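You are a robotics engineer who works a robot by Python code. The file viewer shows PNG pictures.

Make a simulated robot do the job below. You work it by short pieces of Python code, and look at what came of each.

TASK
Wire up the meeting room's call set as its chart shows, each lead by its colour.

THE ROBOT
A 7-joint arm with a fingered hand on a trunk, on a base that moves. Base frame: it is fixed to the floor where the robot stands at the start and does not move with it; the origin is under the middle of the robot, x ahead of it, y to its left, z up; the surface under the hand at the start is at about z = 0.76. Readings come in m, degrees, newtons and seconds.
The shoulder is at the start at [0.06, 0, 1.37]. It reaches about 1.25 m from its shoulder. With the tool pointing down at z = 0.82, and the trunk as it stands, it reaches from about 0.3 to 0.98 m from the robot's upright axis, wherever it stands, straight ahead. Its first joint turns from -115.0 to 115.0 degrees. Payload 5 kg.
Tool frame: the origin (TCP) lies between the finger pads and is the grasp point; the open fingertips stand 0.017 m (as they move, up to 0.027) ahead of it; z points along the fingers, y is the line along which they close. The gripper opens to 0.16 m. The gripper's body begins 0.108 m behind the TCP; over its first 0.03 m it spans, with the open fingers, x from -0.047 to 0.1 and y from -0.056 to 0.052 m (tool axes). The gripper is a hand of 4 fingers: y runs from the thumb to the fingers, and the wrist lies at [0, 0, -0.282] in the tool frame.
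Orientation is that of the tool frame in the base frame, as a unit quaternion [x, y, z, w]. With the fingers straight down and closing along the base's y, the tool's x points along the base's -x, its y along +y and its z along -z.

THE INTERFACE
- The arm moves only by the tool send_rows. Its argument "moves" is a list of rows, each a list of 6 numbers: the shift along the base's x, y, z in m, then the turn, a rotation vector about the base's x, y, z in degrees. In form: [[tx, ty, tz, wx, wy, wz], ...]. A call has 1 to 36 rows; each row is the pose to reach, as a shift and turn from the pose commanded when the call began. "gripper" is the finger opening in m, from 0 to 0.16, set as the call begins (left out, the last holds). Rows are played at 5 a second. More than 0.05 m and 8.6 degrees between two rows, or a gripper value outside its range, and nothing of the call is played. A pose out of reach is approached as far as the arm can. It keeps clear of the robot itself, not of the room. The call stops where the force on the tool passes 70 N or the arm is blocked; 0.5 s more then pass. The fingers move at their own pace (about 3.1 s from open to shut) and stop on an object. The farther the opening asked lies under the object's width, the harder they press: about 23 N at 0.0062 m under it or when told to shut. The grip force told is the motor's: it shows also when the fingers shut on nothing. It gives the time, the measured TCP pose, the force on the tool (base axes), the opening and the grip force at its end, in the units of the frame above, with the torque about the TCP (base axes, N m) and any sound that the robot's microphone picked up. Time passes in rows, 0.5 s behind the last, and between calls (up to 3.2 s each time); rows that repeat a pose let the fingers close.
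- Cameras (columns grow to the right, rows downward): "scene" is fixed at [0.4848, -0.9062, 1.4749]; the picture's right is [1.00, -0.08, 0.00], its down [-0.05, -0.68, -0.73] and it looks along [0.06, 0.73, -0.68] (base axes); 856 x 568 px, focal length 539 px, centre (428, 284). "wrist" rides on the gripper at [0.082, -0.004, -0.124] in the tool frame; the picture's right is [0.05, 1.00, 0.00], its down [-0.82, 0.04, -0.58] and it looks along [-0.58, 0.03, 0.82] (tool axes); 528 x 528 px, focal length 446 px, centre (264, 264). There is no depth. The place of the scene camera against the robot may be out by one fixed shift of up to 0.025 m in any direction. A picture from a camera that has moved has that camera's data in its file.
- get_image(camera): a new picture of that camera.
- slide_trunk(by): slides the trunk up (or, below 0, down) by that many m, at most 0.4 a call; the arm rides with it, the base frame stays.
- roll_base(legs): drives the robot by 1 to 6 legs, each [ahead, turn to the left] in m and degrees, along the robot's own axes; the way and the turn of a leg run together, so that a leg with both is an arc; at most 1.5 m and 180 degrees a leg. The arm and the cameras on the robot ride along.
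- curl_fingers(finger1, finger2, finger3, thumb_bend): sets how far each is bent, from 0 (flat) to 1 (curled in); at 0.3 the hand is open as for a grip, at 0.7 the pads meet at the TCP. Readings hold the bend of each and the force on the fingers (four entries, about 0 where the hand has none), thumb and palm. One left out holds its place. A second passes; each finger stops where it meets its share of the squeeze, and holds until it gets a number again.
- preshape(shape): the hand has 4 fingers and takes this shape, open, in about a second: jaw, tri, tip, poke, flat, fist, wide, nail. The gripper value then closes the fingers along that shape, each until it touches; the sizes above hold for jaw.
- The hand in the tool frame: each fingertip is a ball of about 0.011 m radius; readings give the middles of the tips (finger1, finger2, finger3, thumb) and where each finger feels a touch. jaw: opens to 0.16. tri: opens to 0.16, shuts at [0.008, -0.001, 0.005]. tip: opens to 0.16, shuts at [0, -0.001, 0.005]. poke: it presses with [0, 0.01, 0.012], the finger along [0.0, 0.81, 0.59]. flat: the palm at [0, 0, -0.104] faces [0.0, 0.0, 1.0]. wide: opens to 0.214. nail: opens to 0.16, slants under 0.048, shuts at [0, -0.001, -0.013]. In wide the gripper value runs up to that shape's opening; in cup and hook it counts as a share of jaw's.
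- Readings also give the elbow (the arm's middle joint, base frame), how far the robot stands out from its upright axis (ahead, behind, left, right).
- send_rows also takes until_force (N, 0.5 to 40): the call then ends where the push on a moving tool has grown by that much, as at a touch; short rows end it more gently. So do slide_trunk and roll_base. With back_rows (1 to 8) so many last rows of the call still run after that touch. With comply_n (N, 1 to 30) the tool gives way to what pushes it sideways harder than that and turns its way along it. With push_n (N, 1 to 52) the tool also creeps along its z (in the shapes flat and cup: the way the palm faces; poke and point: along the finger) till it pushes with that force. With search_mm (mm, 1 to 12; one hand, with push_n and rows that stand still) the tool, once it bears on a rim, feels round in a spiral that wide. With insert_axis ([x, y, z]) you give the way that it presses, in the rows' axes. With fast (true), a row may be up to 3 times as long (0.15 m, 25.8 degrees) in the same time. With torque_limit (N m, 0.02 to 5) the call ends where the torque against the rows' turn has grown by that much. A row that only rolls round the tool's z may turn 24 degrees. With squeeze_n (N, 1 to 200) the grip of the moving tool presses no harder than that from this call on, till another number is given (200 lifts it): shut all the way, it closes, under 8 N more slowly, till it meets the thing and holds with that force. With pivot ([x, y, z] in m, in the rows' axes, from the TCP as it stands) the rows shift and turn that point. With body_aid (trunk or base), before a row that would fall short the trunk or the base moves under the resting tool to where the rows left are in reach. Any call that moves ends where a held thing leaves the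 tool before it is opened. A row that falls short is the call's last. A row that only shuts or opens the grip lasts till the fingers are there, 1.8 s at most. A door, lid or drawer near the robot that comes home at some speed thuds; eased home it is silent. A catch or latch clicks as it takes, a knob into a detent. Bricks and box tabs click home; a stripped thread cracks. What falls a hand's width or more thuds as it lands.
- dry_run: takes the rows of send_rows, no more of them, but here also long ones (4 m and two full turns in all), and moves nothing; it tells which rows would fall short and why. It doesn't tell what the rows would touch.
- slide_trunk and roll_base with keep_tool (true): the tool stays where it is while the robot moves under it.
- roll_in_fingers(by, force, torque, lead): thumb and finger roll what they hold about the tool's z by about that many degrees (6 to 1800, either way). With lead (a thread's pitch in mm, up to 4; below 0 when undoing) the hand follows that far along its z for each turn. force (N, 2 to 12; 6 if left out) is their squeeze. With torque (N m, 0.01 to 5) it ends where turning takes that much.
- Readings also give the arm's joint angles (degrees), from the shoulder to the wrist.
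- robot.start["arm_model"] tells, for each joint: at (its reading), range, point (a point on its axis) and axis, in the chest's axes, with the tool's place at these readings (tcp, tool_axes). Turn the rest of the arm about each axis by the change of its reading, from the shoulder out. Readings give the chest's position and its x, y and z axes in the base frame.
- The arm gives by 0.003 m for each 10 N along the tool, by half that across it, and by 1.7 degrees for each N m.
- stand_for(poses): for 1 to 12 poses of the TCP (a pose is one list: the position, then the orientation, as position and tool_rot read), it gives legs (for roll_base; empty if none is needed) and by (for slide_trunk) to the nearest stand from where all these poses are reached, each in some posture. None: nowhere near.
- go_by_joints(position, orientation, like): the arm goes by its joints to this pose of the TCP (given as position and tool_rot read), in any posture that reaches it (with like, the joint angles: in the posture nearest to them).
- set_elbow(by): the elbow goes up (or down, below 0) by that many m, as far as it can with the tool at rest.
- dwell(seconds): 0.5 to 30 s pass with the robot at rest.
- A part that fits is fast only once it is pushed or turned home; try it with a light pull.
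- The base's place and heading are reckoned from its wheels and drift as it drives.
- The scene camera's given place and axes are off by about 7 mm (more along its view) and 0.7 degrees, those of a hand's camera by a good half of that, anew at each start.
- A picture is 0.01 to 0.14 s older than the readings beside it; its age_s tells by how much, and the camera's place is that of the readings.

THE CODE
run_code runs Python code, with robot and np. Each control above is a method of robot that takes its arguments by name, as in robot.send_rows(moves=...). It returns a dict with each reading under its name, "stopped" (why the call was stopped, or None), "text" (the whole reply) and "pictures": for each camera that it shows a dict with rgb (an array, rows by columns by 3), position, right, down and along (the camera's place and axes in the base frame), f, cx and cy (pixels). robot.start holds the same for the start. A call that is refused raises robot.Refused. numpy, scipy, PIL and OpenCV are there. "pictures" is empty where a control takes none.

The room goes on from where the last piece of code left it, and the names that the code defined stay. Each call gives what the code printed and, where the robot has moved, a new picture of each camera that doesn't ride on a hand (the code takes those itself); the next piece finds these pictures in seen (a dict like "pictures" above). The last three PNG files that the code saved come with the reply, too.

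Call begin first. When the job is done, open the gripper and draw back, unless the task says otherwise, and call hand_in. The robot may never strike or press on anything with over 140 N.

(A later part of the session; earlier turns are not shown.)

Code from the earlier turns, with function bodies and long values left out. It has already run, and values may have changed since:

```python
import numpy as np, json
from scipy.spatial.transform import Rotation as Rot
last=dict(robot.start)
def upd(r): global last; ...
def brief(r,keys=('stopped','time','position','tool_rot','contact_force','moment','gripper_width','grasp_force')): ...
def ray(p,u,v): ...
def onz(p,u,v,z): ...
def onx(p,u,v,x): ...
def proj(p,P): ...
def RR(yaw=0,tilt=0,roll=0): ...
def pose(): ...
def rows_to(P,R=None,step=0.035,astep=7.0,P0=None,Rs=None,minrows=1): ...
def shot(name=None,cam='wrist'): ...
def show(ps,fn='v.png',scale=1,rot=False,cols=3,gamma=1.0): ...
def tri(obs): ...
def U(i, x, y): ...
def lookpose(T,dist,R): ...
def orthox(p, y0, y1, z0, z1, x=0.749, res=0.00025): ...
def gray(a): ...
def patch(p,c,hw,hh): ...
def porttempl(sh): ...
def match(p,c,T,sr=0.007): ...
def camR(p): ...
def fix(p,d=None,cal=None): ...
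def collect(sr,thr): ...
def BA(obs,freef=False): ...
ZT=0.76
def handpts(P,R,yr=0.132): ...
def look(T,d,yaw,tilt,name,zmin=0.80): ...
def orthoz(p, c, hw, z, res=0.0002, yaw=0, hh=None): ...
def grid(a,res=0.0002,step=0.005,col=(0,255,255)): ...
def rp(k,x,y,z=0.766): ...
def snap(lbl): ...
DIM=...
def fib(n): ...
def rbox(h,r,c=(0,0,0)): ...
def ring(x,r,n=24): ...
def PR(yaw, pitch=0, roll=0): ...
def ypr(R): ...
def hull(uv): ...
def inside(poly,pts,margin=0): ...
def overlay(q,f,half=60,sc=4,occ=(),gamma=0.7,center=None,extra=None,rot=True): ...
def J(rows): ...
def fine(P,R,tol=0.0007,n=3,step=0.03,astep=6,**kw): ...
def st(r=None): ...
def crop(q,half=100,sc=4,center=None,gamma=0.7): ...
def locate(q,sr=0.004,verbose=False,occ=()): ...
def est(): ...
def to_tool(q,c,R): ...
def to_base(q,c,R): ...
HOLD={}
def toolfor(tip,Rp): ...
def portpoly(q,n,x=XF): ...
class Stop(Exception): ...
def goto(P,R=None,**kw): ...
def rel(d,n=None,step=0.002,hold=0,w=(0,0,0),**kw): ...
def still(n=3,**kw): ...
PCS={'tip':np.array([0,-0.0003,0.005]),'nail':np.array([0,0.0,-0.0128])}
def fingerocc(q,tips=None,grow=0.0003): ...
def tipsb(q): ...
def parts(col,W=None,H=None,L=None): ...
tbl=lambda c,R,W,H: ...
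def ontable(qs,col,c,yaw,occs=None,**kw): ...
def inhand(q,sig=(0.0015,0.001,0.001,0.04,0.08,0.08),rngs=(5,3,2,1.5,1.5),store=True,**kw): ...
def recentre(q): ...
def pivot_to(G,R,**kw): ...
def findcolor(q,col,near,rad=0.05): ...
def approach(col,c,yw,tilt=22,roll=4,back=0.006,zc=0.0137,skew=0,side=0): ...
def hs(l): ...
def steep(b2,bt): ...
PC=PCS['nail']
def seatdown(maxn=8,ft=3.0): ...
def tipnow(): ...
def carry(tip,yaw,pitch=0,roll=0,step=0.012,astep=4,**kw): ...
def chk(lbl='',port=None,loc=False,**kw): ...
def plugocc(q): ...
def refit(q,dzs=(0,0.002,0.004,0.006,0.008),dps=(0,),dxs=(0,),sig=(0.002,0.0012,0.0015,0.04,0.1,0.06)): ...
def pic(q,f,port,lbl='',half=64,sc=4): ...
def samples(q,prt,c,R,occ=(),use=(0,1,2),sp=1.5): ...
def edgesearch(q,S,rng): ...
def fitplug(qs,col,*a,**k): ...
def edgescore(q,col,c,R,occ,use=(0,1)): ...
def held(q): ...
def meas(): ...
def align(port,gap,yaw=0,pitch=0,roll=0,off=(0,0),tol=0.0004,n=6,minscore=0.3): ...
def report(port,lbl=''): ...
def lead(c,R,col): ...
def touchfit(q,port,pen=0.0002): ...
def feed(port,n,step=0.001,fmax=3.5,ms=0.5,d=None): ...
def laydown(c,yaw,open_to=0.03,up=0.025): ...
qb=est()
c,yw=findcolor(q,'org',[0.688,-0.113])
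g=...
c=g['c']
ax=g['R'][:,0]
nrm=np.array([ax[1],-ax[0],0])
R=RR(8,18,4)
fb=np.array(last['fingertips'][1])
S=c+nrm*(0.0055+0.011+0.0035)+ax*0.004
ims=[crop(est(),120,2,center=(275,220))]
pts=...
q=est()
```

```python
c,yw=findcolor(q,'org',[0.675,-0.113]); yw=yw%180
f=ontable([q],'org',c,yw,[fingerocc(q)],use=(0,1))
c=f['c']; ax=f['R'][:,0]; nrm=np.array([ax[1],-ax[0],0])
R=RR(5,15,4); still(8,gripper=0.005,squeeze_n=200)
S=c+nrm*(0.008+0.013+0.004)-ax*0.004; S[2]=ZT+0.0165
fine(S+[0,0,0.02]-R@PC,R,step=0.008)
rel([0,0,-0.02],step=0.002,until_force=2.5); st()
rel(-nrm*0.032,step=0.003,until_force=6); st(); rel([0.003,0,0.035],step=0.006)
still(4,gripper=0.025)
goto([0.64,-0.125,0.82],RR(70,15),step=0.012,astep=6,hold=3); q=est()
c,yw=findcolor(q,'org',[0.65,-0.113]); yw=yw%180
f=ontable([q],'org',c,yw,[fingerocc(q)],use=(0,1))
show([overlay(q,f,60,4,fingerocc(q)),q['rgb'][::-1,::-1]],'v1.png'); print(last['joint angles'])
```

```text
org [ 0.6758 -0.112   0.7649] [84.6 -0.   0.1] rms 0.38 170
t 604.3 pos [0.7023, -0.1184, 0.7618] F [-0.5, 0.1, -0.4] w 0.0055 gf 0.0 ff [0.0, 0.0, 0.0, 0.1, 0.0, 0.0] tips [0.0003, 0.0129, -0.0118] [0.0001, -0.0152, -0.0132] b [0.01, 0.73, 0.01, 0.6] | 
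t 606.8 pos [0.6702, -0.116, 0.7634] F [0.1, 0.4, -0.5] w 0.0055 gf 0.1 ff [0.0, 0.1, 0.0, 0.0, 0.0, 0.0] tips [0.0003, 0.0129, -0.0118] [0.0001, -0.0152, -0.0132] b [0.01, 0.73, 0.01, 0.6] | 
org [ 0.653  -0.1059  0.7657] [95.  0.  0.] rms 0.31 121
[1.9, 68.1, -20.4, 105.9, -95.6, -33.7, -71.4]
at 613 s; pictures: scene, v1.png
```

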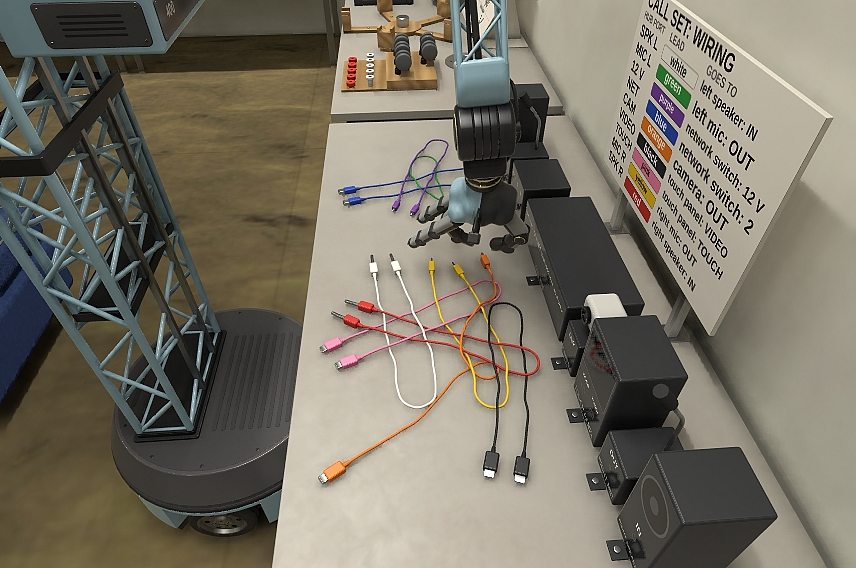

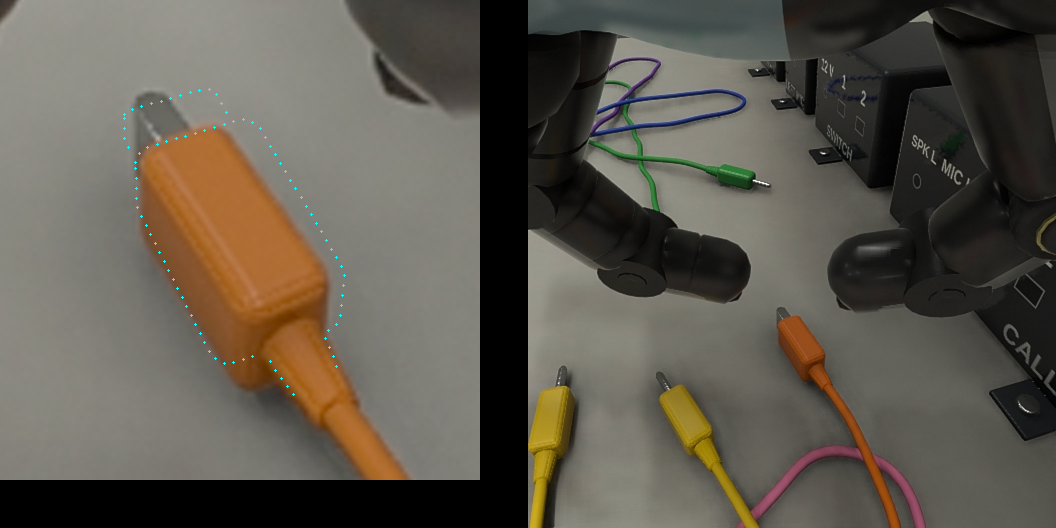

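```python
g=fitplug([q],'org',[0.650,-0.108,ZT+0.0082],PR(95,0,-90),[fingerocc(q)],sig=[0.004,0.0005,0.004,0.005,0.1,0.005],use=(0,1),rngs=(10,8,5,3,2,1.5)); print(g['c'],ypr(g['R']),g['rms'])
goto([0.60,-0.12,0.88],RR(85,10),step=0.02)
upd(robot.preshape(shape='tip')); still(16,gripper=0.024,squeeze_n=200); PC=PCS['tip']
yw=ypr(g['R'])[0]; R=RR(yw,6,0); G=g['c']+PR(yw)@[-0.002,0,0]; G[2]=ZT+0.0145
q=fine(G+[0,0,0.02]-R@PC,R,step=0.015)
g=fitplug([q],'org',g['c'],g['R'],[fingerocc(q)],sig=[0.004,0.0005,0.004,0.005,0.1,0.005],use=(0,1)); print(g['c'],ypr(g['R']),g['rms'])
yw=ypr(g['R'])[0]; R=RR(yw,6,0); G=g['c']+PR(yw)@[-0.002,0,0]; G[2]=ZT+0.0145
fine(G+[0,0,0.008]-R@PC,R); rel([0,0,-0.012],step=0.001,until_force=3); st()
q=est(); HOLD['c'],HOLD['R']=to_tool(q,g['c'],g['R']); ims=[overlay(q,g,80,3,fingerocc(q))]
still(10,gripper=0,squeeze_n=14); st(); upd(robot.curl_fingers(finger1=0,finger3=0))
rel([0,0,0.025],step=0.004,hold=2); st(); recentre(est()); chk('lift',use=(0,1))
show(ims,'v1.png')
```

```text
[ 0.6507 -0.1101  0.7683] [100.1292  -0.0661 -89.7561] 0.20928034029889395
[ 0.651  -0.1106  0.7689] [100.1732  -0.0792 -89.7861] 0.2545170884164215
t 632.2 pos [0.6499, -0.113, 0.7802] F [0.1, 0.0, 1.5] w 0.0244 gf 0.0 ff [0.1, 0.0, 0.0, 0.1, 0.7, 0.0] tips [-0.0006, 0.0215, 0.0069] [-0.0007, -0.0252, 0.0037] b [0.02, 0.64, 0.02, 0.64] | touch: [-, -, -, [0.0074, -0.0284, 0.0187]] | stopped in row 11: the force on the tool changed by as much as was asked; the commanded pose now lies on the row's line, as far along as the tool got
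t 635.2 pos [0.6495, -0.1129, 0.7806] F [-0.06, -0.13, 1.09] w 0.0085 gf 14.2 ff [0.0, 12.6, 2.1, 0.0, 12.6, 0.0] tips [0.0002, 0.0129, 0.006] [-0.0009, -0.0158, 0.0038] b [0.22, 0.69, 0.25, 0.68] | touch: [-, [0.0004, 0.0059, 0.0061], [-0.029, 0.0966, 0.0128], [-0.0003, -0.0058, 0.0037]]
t 638.1 pos [0.6522, -0.1123, 0.8034] F [-0.08, 0.03, -0.24] w 0.1247 gf 12.2 ff [0.1, 12.6, 0.1, 0.0, 12.6, 0.1] tips [0.0002, 0.0129, 0.006] [-0.0009, -0.0158, 0.0038] b [0.06, 0.69, 0.07, 0.68] | touch: [-, [0.0003, 0.0063, 0.0055], -, [-0.0004, -0.0066, 0.0038]]
inhand tip [ 0.6486 -0.0866  0.793 ] ypr [100.1  -0.6 -92.2] rel hand [ -0.2  -6.5 -92.5] balls in plug [[-2.9, -5.2, 13.8], [-1.9, -6.2, -15.0]] rms 0.23 71
at 638 s; pictures: scene, v1.png
```

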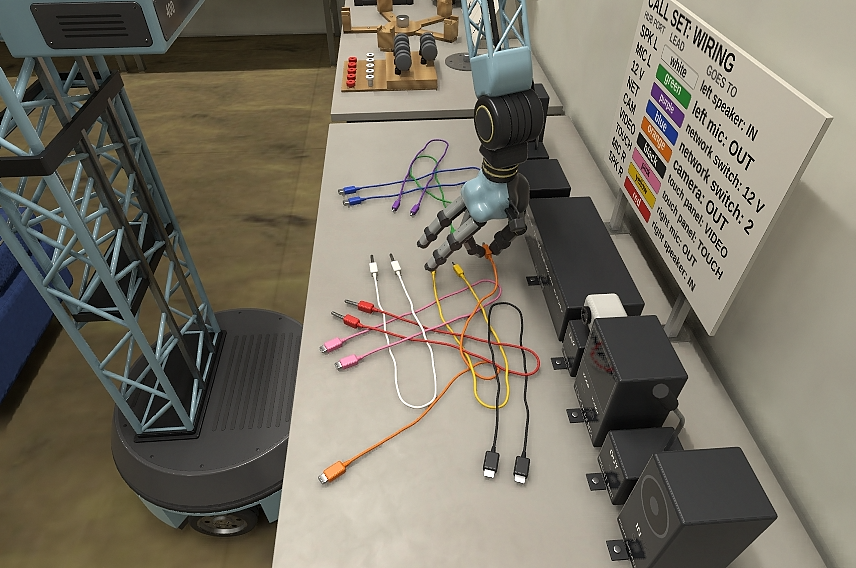

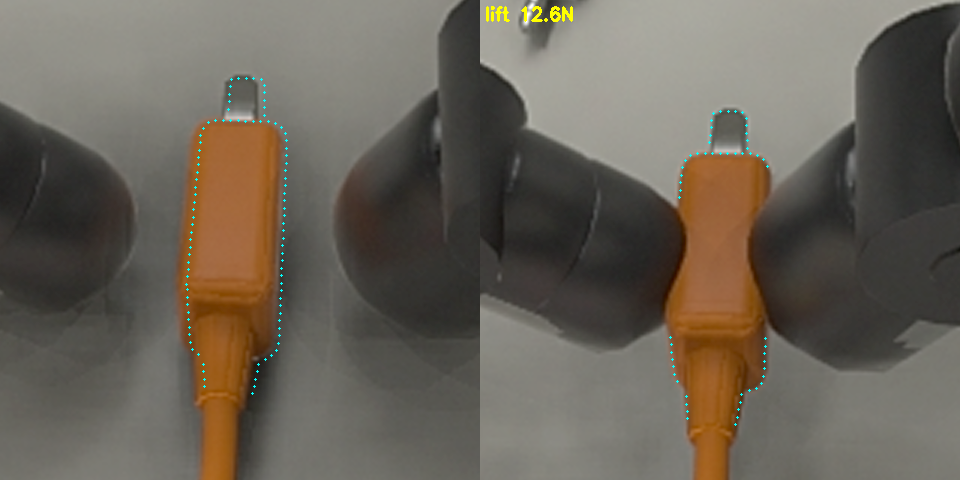

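```python
for G,yw_ in [([0.63,-0.17,0.83],70),([0.60,-0.27,0.84],20),([0.55,-0.43,0.84],-40),([0.48,-0.57,0.83],-105),([0.42,-0.62,0.815],-128)]:
    pivot_to(G,RR(yw_,6,0),step=0.015,astep=5)
st(); ims=[]; chk('there',use=(0,1))
print(robot.dry_run(moves=J([np.r_[np.array([0.42,-0.62,0.80])-RR(-128,6,50)@PC-pose()[0],Rot.from_matrix(RR(-128,6,50)@pose()[1].T).as_rotvec(degrees=True)]]))['text'])
print(last['joint angles'],last['elbow'])
show(ims,'v1.png')
```

```text
goto None pos [ 0.4806 -0.5669  0.8364] err 0.003 0.36 F [-0.3, -0.1, 0.1]
t 650.0 pos [0.421, -0.6212, 0.8206] F [-0.5, 0.4, -0.8] w 0.1247 gf 12.7 ff [0.1, 12.6, 0.1, 0.0, 12.6, 0.0] tips [0.0002, 0.0129, 0.006] [-0.0009, -0.0158, 0.0038] b [0.06, 0.69, 0.07, 0.68] | touch: [-, [0.0001, 0.006, 0.0059], -, [0.0, -0.0058, 0.004]]
inhand tip [ 0.4042 -0.6403  0.8094] ypr [-128.1   -2.   -93.1] rel hand [ -0.2  -7.8 -93. ] balls in plug [[-3.0, -5.1, 13.9], [-2.1, -5.9, -14.9]] rms 0.25 68
every row is in reach
fingertips at the last pose, as now bent (base frame): [[0.492, -0.636, 0.899], [0.427, -0.625, 0.809], [0.451, -0.679, 0.903], [0.411, -0.612, 0.788]]
[24.1, 85.8, -51.3, 86.7, -100.9, -46.5, 113.3] [0.503, -0.2367, 1.3827]
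at 650 s; pictures: scene, v1.png
```

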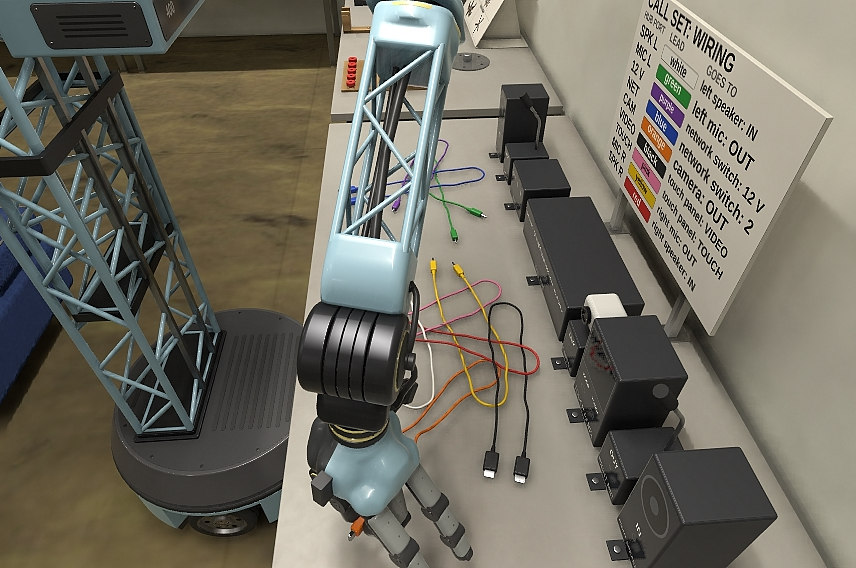

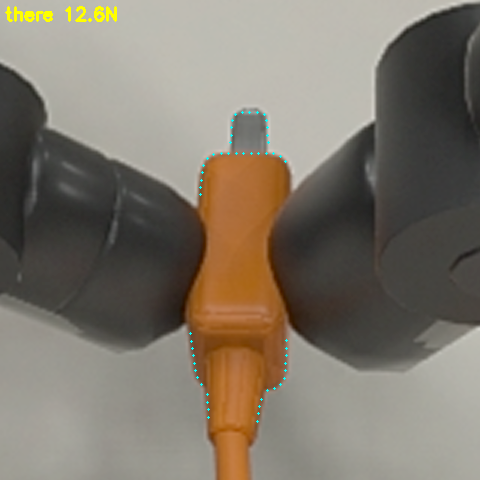

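```python
R=RR(-128,6,52)
pivot_to([0.435,-0.635,0.815],R,step=0.01,astep=5,hold=2)
r=rel([0,0,-0.025],step=0.002,until_force=2); st(); print(tipsb(est())[:,2]-ZT)
rel([0,0,0.006],step=0.003)
still(3,gripper=0.022); st()
q=est(); ims=[crop(q,120,2)]
d=np.array([np.cos(np.radians(-128+90)),np.sin(np.radians(-128+90)),0])
rel(-d*0.02+[0,0,0.012],step=0.005); rel([0,0,0.04],step=0.008)
pivot_to([0.44,-0.63,0.84],RR(-128,10,0),step=0.015,astep=6,hold=2); q=est()
show(ims+[q['rgb'][::-1,::-1]],'v1.png')
```

```text
t 655.8 pos [0.4309, -0.6306, 0.7911] F [-0.1, -0.2, -0.5] w 0.1247 gf 12.3 ff [0.0, 12.5, 0.0, 0.0, 12.5, 0.1] tips [0.0002, 0.0129, 0.006] [-0.0009, -0.0158, 0.0038] b [0.06, 0.69, 0.07, 0.68] | touch: [-, [-0.0005, 0.0059, 0.0056], -, [-0.0002, -0.006, 0.0037]]
[0.13   0.0374 0.1333 0.0161]
t 658.1 pos [0.4314, -0.6322, 0.7978] F [0.04, -0.04, -0.02] w 0.0238 gf 0.1 ff [0.0, 0.1, 0.1, 0.1, 0.0, 0.0] tips [0.0001, 0.0222, 0.0058] [0.0, -0.0243, 0.0037] b [0.01, 0.64, 0.01, 0.64] |
at 663 s; pictures: scene, v1.png
```

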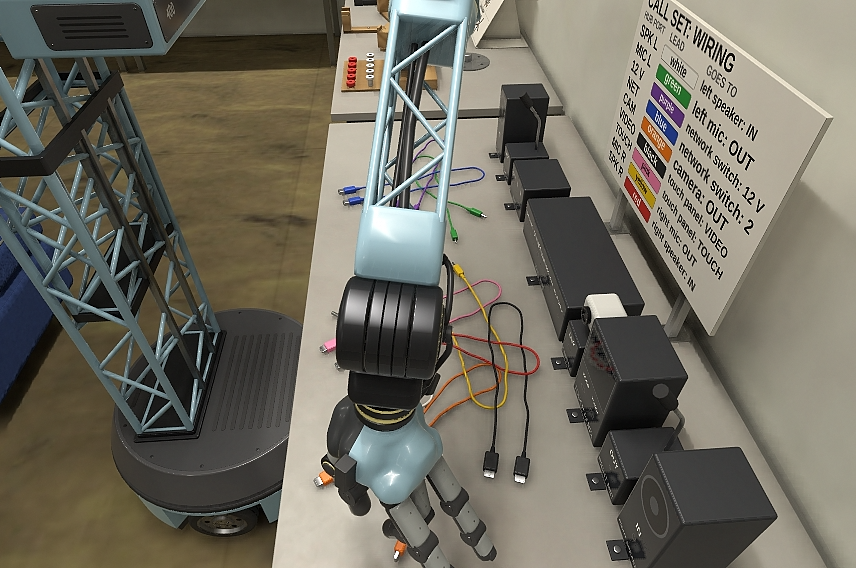

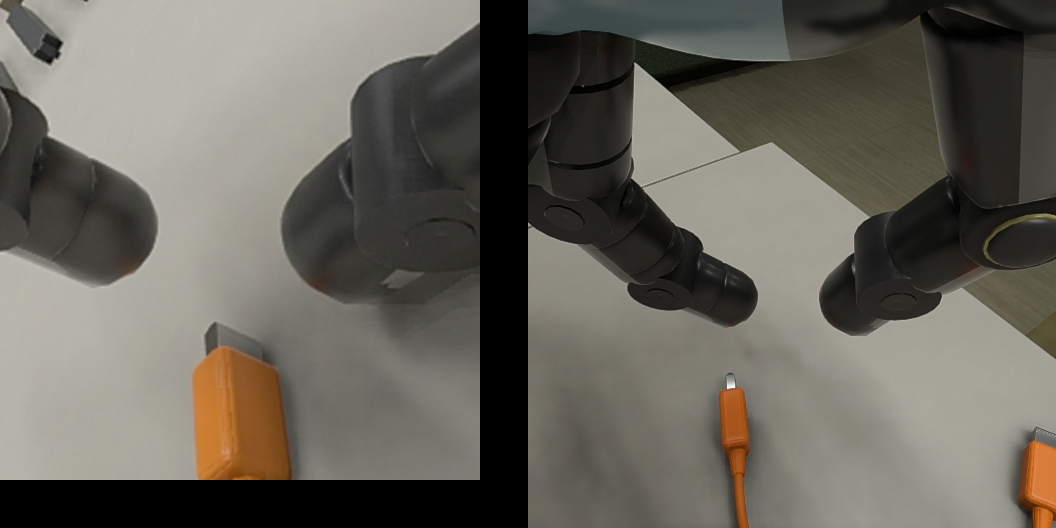

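```python
def fitany(qs,col,c,yw,occs):
    out=[]
    for rl,h in ((0,DIM[col][1]),(-90,DIM[col][0])):
        sig=[0.004,0.004,0.0005,0.005,0.005,0.1] if rl==0 else [0.004,0.0005,0.004,0.005,0.1,0.005]
        g=fitplug(qs,col,[c[0],c[1],ZT+h/2],PR(yw,0,rl),occs,sig=sig,use=(0,1),rngs=(10,8,5,3,2,1.5))
        g['score']=np.mean([edgescore(q,col,g['c'],g['R'],o) for q,o in zip(qs,occs)]); g['edge']=rl!=0; out.append(g)
    out.sort(key=lambda g:-g['score']); g=out[0]
    print(col,'ON EDGE' if g['edge'] else 'flat',g['c'],ypr(g['R']).round(1),'scores',[round(o['score'],2) for o in out]); return g
def near(yw,ref): return (yw-ref+90)%180-90+ref
upd(robot.preshape(shape='nail')); still(16,gripper=0.04,squeeze_n=200); PC=PCS['nail']
q=est(); c,yw=findcolor(q,'org',[0.455,-0.655]); g=fitany([q],'org',c,near(yw,-120),[fingerocc(q)]); yw=ypr(g['R'])[0]
R=RR(yw,3,4); tb=np.array(last['fingertips'][3])
K=g['c']+PR(yw)@[-0.0137-0.032,0,0]; K[2]=ZT+0.0133+0.004
q=fine(K+PR(yw)@[0,0.001,0.02]-R@tb,R,step=0.012)
a=orthoz(q,K,0.04,ZT+0.004,res=0.0002,yaw=yw); show([grid(a),q['rgb'][::-1,::-1]],'v1.png')
```

```text
org ON EDGE [ 0.4669 -0.6325  0.7682] [-116.5   -0.   -90.3] scores [np.float64(0.96), np.float64(0.43)]
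at 674 s; pictures: scene, v1.png
```

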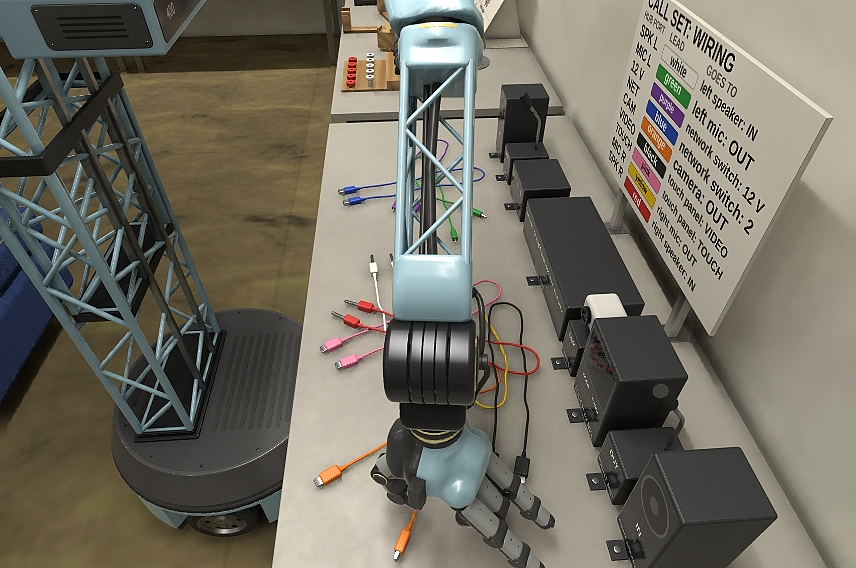

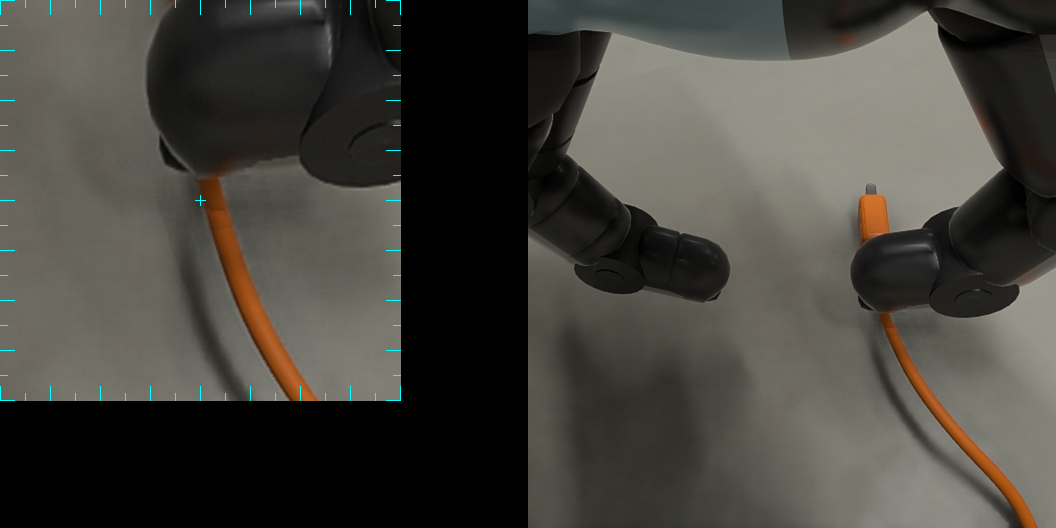

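```python
ey=PR(yw)[:,1]
rel(-ey*0.002+[0,0,-0.008],step=0.004)
r=rel([0,0,-0.018],step=0.001,until_force=3.5); st(); q=est(); print((tipsb(q)[:,2]-ZT)*1000)
ims=[crop(q,90,2,center=(185,310))]
for i in range(4):
    rel(-ey*0.004,step=0.002,hold=2); q=est(); print(last['mean force'],last['finger forces'],(tipsb(q)[3,2]-ZT)*1000); ims.append(crop(q,90,2,center=(185,310)))
    if last['finger forces'][4]<2: rel([0,0,-0.0008],hold=1)
rel([0,0,0.03],step=0.005,hold=2); q=est(); ims.append(crop(q,180,1,center=(225,260)))
show(ims,'v1.png',cols=3)
```

```text
t 679.4 pos [0.5171, -0.605, 0.7641] F [-0.7, 0.8, 3.6] w 0.0396 gf 0.1 ff [0.0, 0.0, 0.0, 0.1, 0.0, 0.0] tips [0.0003, 0.0294, -0.0119] [0.0003, -0.0327, -0.0142] b [0.02, 0.65, 0.01, 0.5] | stopped in row 18: the force on the tool changed by as much as was asked; the commanded pose now lies on the row's line, as far along as the tool got
[24.0666 18.3733 30.304  16.3912]
[0.66, -0.19, 1.8] [0.0, 0.0, 0.1, 0.0, 0.0, 0.0] 16.13180209713272
[1.45, -0.14, 3.12] [0.1, 0.0, 0.0, 0.1, 0.1, 0.1] 15.82324083863751
[1.65, -1.16, 5.38] [0.1, 0.0, 0.0, 0.0, 0.0, 0.1] 14.498301169616257
[3.06, -1.32, 7.59] [0.0, 0.1, 0.0, 0.1, 0.0, 0.0] 15.247212288922562
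at 687 s; pictures: scene, v1.png
```

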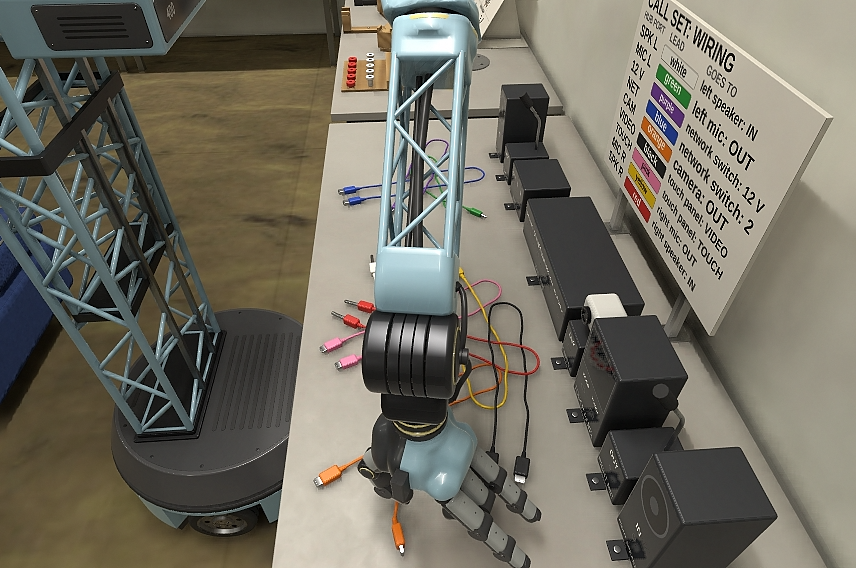

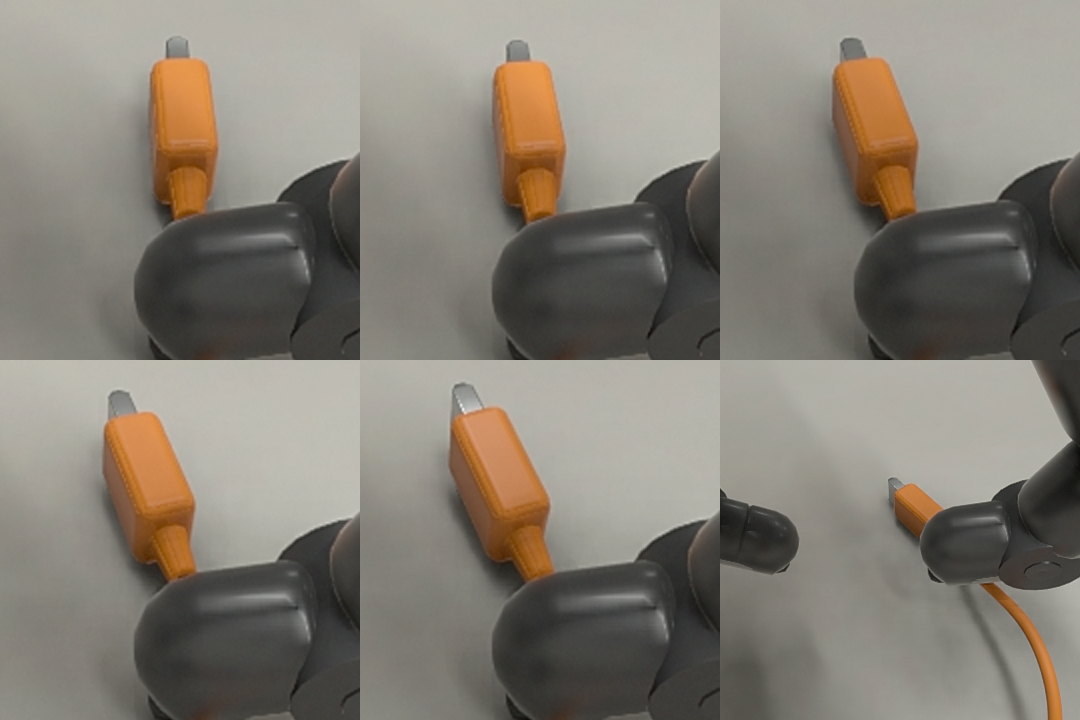

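```python
rel([0,0,0.02],step=0.01)
upd(robot.preshape(shape='tip')); still(14,gripper=0.05,squeeze_n=200); PC=PCS['tip']
pivot_to([0.46,-0.62,0.82],RR(-95,8,0),step=0.015,hold=3)
q=est(); c,yw=findcolor(q,'org',[0.465,-0.63]); g=fitany([q],'org',c,near(yw,-95),[fingerocc(q)]); yw=ypr(g['R'])[0]
R=RR(yw,0,0); ey=PR(yw)[:,1]; fb=np.array(last['fingertips'][1])+[0,0,0.0128]
K=g['c']-ey*0.003; K[2]=ZT+0.0163
q=fine(K+[0,0,0.006]-R@fb,R,step=0.01,tol=0.0005)
g=fitany([q],'org',g['c'],yw,[fingerocc(q)])
print('nail rel plug',PR(yw).T@(q['Pt']+q['Rt']@fb-g['c']))
r=rel([0,0,-0.009],step=0.001,until_force=2); st(); q=est()
t=last['touch'][1]
if t is not None: print('touch rel plug',PR(yw).T@(q['Pt']+q['Rt']@np.array(t)-g['c']))
show([overlay(q,g,80,3,fingerocc(q)),q['rgb'][::-1,::-1]],'v1.png')
```

```text
org ON EDGE [ 0.462  -0.6257  0.7676] [-78.9  -0.  -90.2] scores [np.float64(0.91), np.float64(0.46)]
org ON EDGE [ 0.4621 -0.6248  0.7685] [-79.1   0.  -90.3] scores [np.float64(0.95), np.float64(0.5)]
nail rel plug [ 0.0009 -0.0028  0.0126]
t 702.3 pos [0.4249, -0.6337, 0.7944] F [-0.6, -0.3, 0.8] w 0.051 gf 0.0 ff [0.0, 0.7, 0.0, 0.1, 0.1, 0.1] tips [-0.0003, 0.0345, 0.0053] [0.0007, -0.0381, 0.0047] b [0.03, 0.58, 0.01, 0.57] | touch: [-, [0.0033, 0.0349, 0.0194], -, -] | stopped in row 7: the force on the tool changed by as much as was asked; the commanded pose now lies on the row's line, as far along as the tool got
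touch rel plug [-0.0016 -0.0033  0.0071]
at 702 s; pictures: scene, v1.png
```

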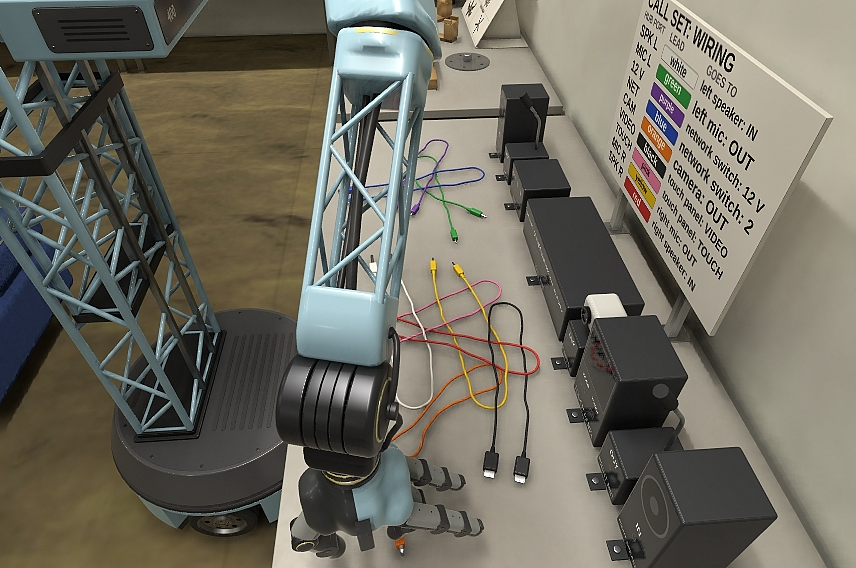

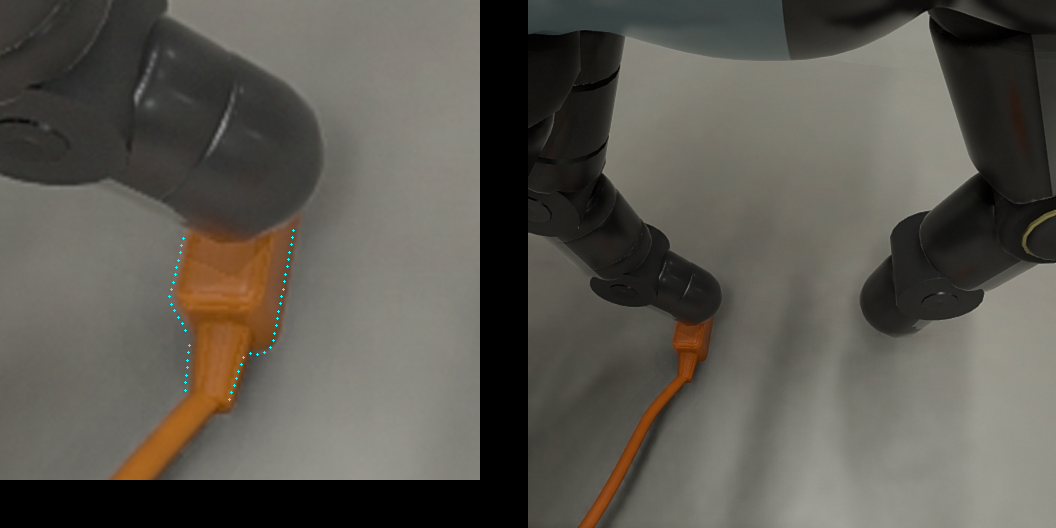

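```python
ims=[]; rel([0,0,-0.0008],hold=2); print(last['mean force'])
th0=0
for th in [10,20,32,45,58]:
    C=lambda t:np.array([-(16.3*np.sin(np.radians(t))-2.2*np.cos(np.radians(t))),16.3*np.cos(np.radians(t))+2.2*np.sin(np.radians(t))])/1000
    d=C(th)-C(th0); th0=th
    dz=d[1]-(0.0004 if last['mean force'][2]<1.2 else 0)
    rel(ey*d[0]+[0,0,dz],n=3,hold=2); print(th,last['mean force'],last['finger forces'][1]); q=est(); ims.append(crop(q,70,2.5,center=(365,215)))
    if last['mean force'][2]>8: break
rel([0,0,0.03],step=0.005,hold=2); q=est(); ims.append(crop(q,175,1,center=(300,200)))
show(ims,'v1.png',cols=3)
```

```text
[0.06, -0.19, 1.91]
10 [-0.22, 0.42, 0.62] 1.1
20 [-0.43, -0.45, 1.32] 1.2
32 [-0.86, -0.32, 1.56] 2.1
45 [-0.51, 0.12, 4.33] 3.7
58 [-1.5, -0.44, 4.3] 4.1
at 710 s; pictures: scene, v1.png
```

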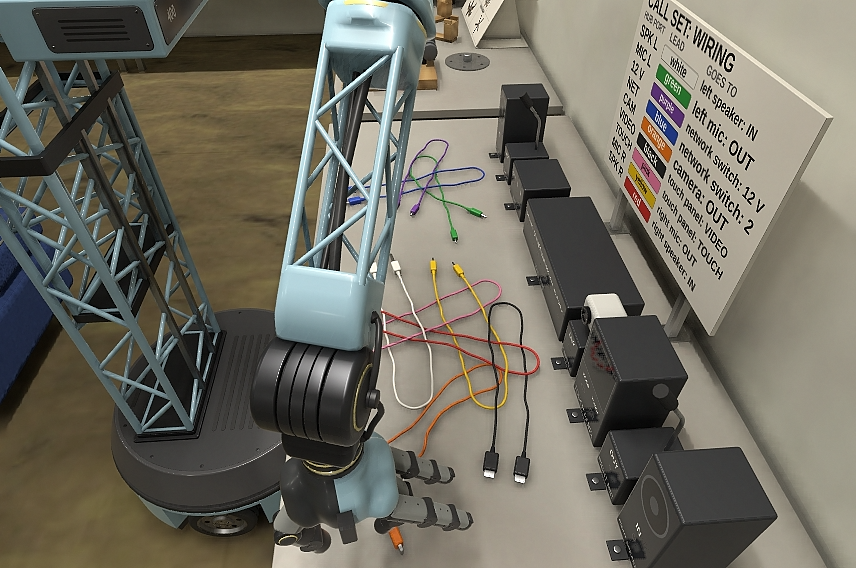

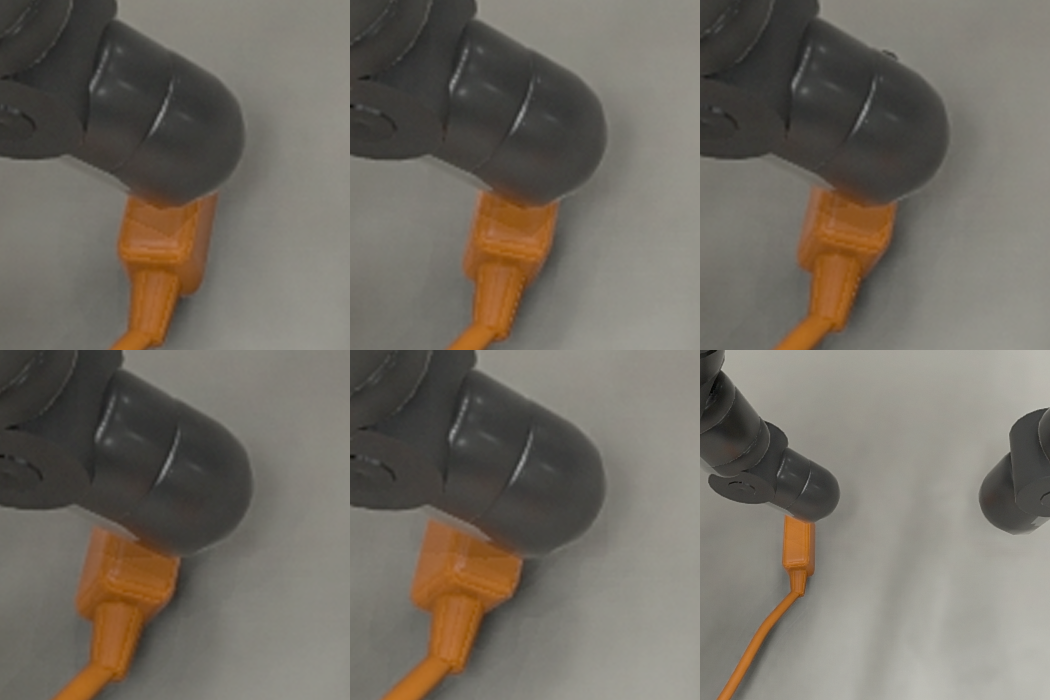

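```python
def tipover(g,sgn,ths=(12,25,38,50,62),extra=0.0):
    """sgn=-1: finger's nail, top goes to the plug's -y; sgn=+1: thumb's nail, top goes to +y"""
    col=g['col']; Wd=DIM[col][0]*1000; yw=ypr(g['R'])[0]; R=RR(yw,0,0); ey=PR(yw)[:,1]
    fb=np.array(last['fingertips'][1])+[0,0.0004,0.0135] if sgn<0 else np.array(last['fingertips'][3])+[0,-0.003,0.015]
    K=g['c']+sgn*ey*0.0033; K[2]=ZT+Wd/1000
    fine(K+[0,0,0.015]-R@fb,R,step=0.01,n=1)
    q=fine(K+[0,0,0.005]-R@fb,R,step=0.01,tol=0.0005)
    rel([0,0,-0.009],step=0.001,until_force=2); q=est(); t=last.get('touch',[None]*4)[1 if sgn<0 else 3]
    if t is not None: print('touch rel plug',PR(yw).T@(q['Pt']+q['Rt']@np.array(t)-g['c']))
    rel([0,0,-0.0008],hold=2); th0=0
    C=lambda t:np.array([sgn*(Wd*np.sin(np.radians(t))-2.2*np.cos(np.radians(t))),Wd*np.cos(np.radians(t))+2.2*np.sin(np.radians(t))])/1000
    for th in ths:
        d=C(th)-C(th0); th0=th; dz=d[1]-(0.0004 if last['mean force'][2]<1.2 else 0)
        if last['mean force'][2]>4: dz=0
        rel(ey*d[0]+[0,0,dz],n=3,hold=2); print(th,last['mean force']); q=est(); ims.append(crop(q,70,2.5,center=proj(q,q['Pt']+q['Rt']@(fb+[0.003,0,0]))))
    if extra: rel(ey*sgn*extra,step=0.002)
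    rel([0,0,0.03],step=0.005,hold=2); q=est(); ims.append(crop(q,175,1,center=(265,200))); return q
c,yw=findcolor(q,'org',g['c'][:2]); g=fitany([q],'org',c,near(yw,-80),[fingerocc(q)])
ims=[]; q=tipover(g,+1)
c,yw=findcolor(q,'org',g['c'][:2]); g=fitany([q],'org',c,near(yw,-80),[fingerocc(q)])
show(ims,'v1.png',cols=3)
```

```text
org ON EDGE [ 0.4588 -0.6248  0.7685] [-69.6  -0.  -90.3] scores [np.float64(0.94), np.float64(0.41)]
goto None pos [ 0.5021 -0.6125  0.802 ] err 0.0031 0.36 F [-0.2, 0.2, -0.6]
touch rel plug [-0.0002  0.0005  0.0082]
12 [0.09, 0.07, 0.08]
25 [-0.05, -0.29, -0.68]
38 [0.47, 0.05, -0.07]
50 [0.09, -0.09, -0.05]
62 [-0.14, 0.21, -0.21]
org ON EDGE [ 0.4585 -0.624   0.7686] [-68.8  -0.  -89.6] scores [np.float64(0.93), np.float64(0.47)]
at 728 s; pictures: scene, v1.png
```

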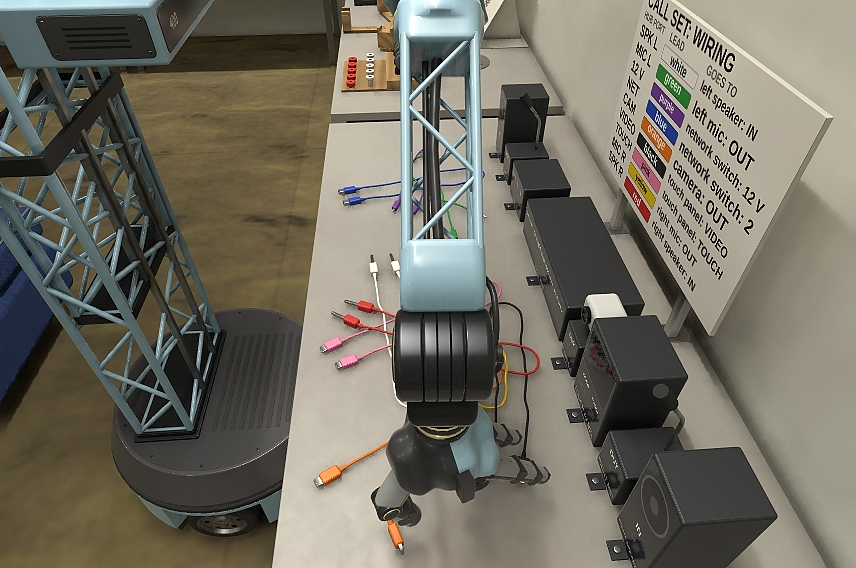

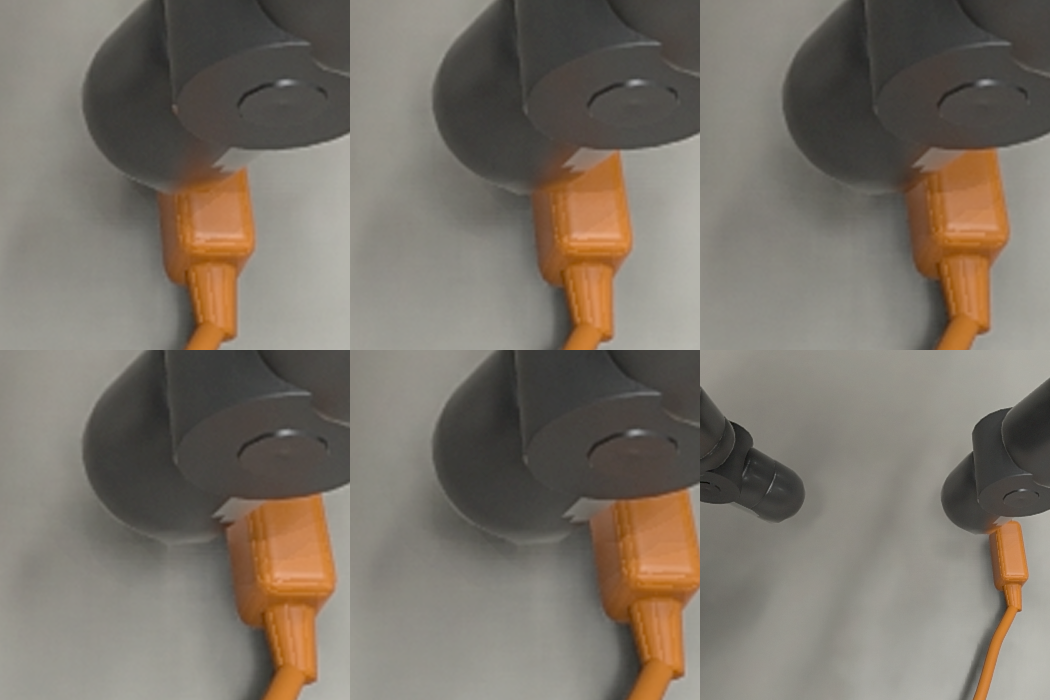

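```python
def tipover(g,sgn,ths=(10,20,30,40,50,60,70,80,90)):
    """sgn=+1: finger's pad, top goes to the plug's +y; sgn=-1: thumb's pad, top goes to -y"""
    col=g['col']; Wd=DIM[col][0]*1000; Hd=DIM[col][1]*1000; yw=ypr(g['R'])[0]; R=RR(yw,0,0); ey=PR(yw)[:,1]
    k=1 if sgn>0 else 3; r_=11 if sgn>0 else 13; fb=np.array(last['fingertips'][k]); s0=2.5
    def C(t):
        t=np.radians(t); t1=min(t,(Hd-s0)/r_); s=s0+r_*t1
        return np.array([sgn*(Wd*np.sin(t)-s*np.cos(t)+r_*np.sin(t1)),Wd*np.cos(t)+s*np.sin(t)+r_*np.cos(t1)])/1000
    K=g['c']+sgn*ey*(Hd/2-s0)/1000; K[2]=ZT+(Wd+r_)/1000
    fine(K+[0,0,0.015]-R@fb,R,step=0.012,n=1)
    q=fine(K+[0,0,0.005]-R@fb,R,step=0.01,tol=0.0005)
    rel([0,0,-0.009],step=0.001,until_force=2); q=est(); t=last.get('touch',[None]*4)[k]
    if t is not None: print('touch rel plug',PR(yw).T@(q['Pt']+q['Rt']@np.array(t)-g['c']),'in tool',np.array(t)-fb)
    rel([0,0,-0.001],hold=2); th0=0
    for th in ths:
        d=C(th)-C(th0); th0=th; Fz=last['mean force'][2]; dz=d[1]+np.clip((Fz-2.2)*0.0003,-0.0007,0.001)
        rel(ey*d[0]+[0,0,dz],n=2,hold=3); print(th,last['mean force'],end='; '); q=est()
        if th in(20,40,60,80,90): ims.append(crop(q,70,2.5,center=proj(q,q['Pt']+q['Rt']@(fb+[0.003,-sgn*0.005,0.018]))))
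    rel([0,0,0.03],step=0.005,hold=2); q=est(); ims.append(crop(q,264,0.66,center=(264,264))); return q
still(10,gripper=0.11); print(last['fingertips'])
ims=[]; q=tipover(g,+1)
c,yw=findcolor(q,'org',g['c'][:2]); g=fitany([q],'org',c,near(yw,-70),[fingerocc(q)])
show(ims,'v1.png',cols=3)
```

```text
[[0.0297, 0.1219, -0.0128], [-0.0004, 0.0663, 0.0073], [-0.0296, 0.1248, -0.0156], [0.0, -0.0671, 0.0044]]
touch rel plug [0.0021 0.0039 0.0092] in tool [0.0005 0.0001 0.0083]
10 [-0.22, -0.45, 2.83]; 20 [-0.17, -0.37, 1.91]; 30 [0.36, 0.01, 1.23]; 40 [-0.01, 0.21, 1.67]; 50 [0.51, 0.85, 1.93]; 60 [0.49, -0.01, 0.98]; 70 [-0.16, -0.26, -0.27]; 80 [0.16, 0.01, 0.16]; 90 [0.45, 0.28, -0.12]; org flat [ 0.4638 -0.6203  0.7652] [-54.6   0.    0.2] scores [np.float64(0.95), np.float64(0.51)]
at 754 s; pictures: scene, v1.png
```

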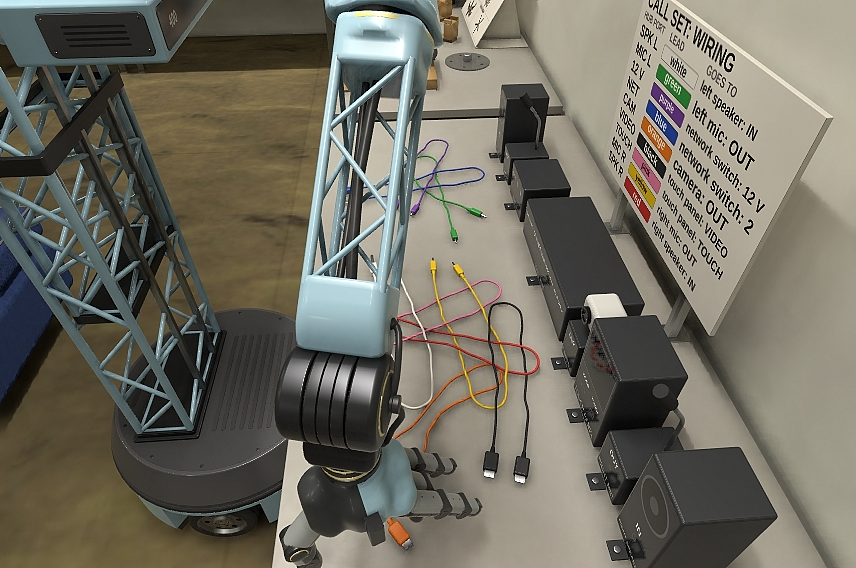

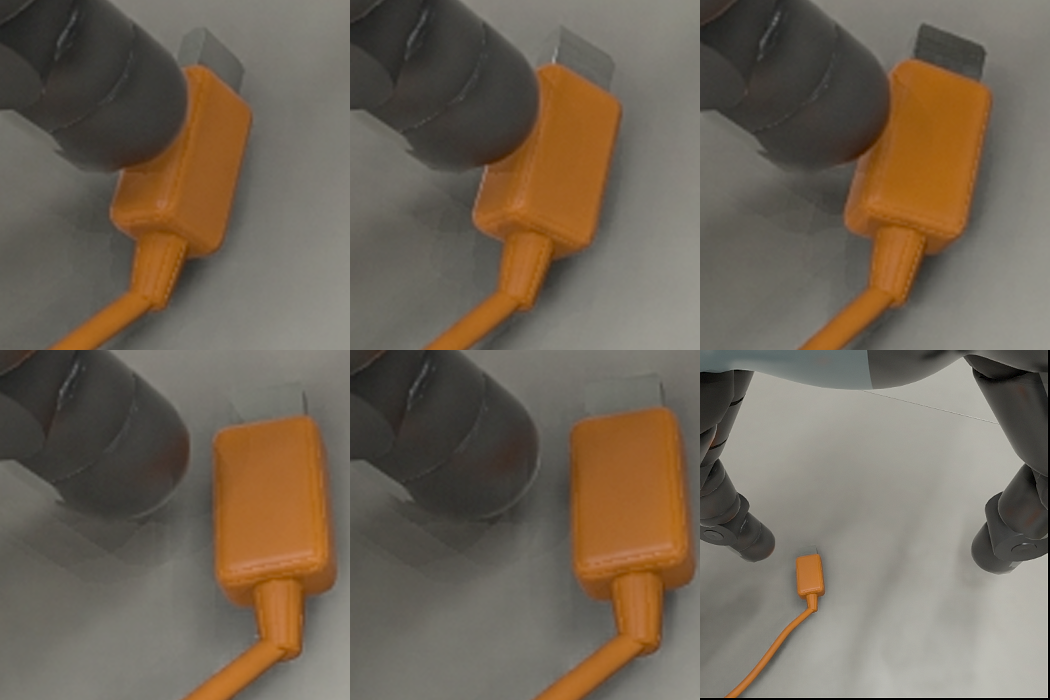

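```python
def look_at(col,near_,ref,hyaw=None,tilt=8,h=0.07,rad=0.035):
    hyaw=ref if hyaw is None else hyaw; R=RR(hyaw,tilt,0)
    P=lookpose([near_[0],near_[1],ZT+0.005],0.16+h*1.2,R)+PR(hyaw)@[0.01,0,0]
    goto(P,R,step=0.025,astep=7,hold=3); q=est()
    c,yw=findcolor(q,col,near_,rad); return q,fitany([q],col,c,near(yw,ref),[fingerocc(q)])
def drag(g,dest,hyaw=None,dyaw=0,k=1,F=2.5,along=0.0):
    """slide a lying plug with the pad of the upright middle finger (k=1) or thumb (k=3)"""
    yw=ypr(g['R'])[0]; hyaw=yw if hyaw is None else hyaw; R=RR(hyaw,0,0); fb=np.array(last['fingertips'][k]); r_=0.011 if k==1 else 0.013
    K=g['c']+PR(yw)[:,0]*along; K[2]=ZT+DIM[g['col']][0 if g.get('edge') else 1]+r_
    fine(K+[0,0,0.03]-R@fb,R,step=0.02,n=0)
    fine(K+[0,0,0.005]-R@fb,R,step=0.01,tol=0.001,n=2)
    rel([0,0,-0.010],step=0.001,until_force=2)
    d=np.r_[np.array(dest[:2])-g['c'][:2],0]; n=int(max(np.ceil(np.linalg.norm(d)/0.004),np.ceil(abs(dyaw)/2.5),1)); n=min(n,34)
    rows=[np.r_[d*i/n,0,0,dyaw*i/n] for i in range(1,n+1)]; rows+=[rows[-1]]
    upd(robot.send_rows(moves=J(rows),push_n=F,pivot=[float(a) for a in R@fb])); st()
    rel([0,0,0.03],step=0.006)
rel([0,0,0.04],step=0.015)
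q,b2=look_at('blk',[0.597,-0.525],-97,hyaw=-20)
c,yw=findcolor(q,'blk',[0.643,-0.537],0.03); b1=fitany([q],'blk',c,near(yw,-100),[fingerocc(q)])
show([q['rgb'][::-1,::-1],overlay(q,b2,60,4,fingerocc(q)),overlay(q,b1,60,4,fingerocc(q))],'v1.png')
```

```text
blk flat [ 0.5953 -0.5331  0.7661] [-105.5   -0.1    0.1] scores [np.float64(0.91), np.float64(0.78)]
blk flat [ 0.6369 -0.5436  0.7659] [-109.2   -0.1    0.1] scores [np.float64(0.94), np.float64(0.78)]
at 757 s; pictures: scene, v1.png
```

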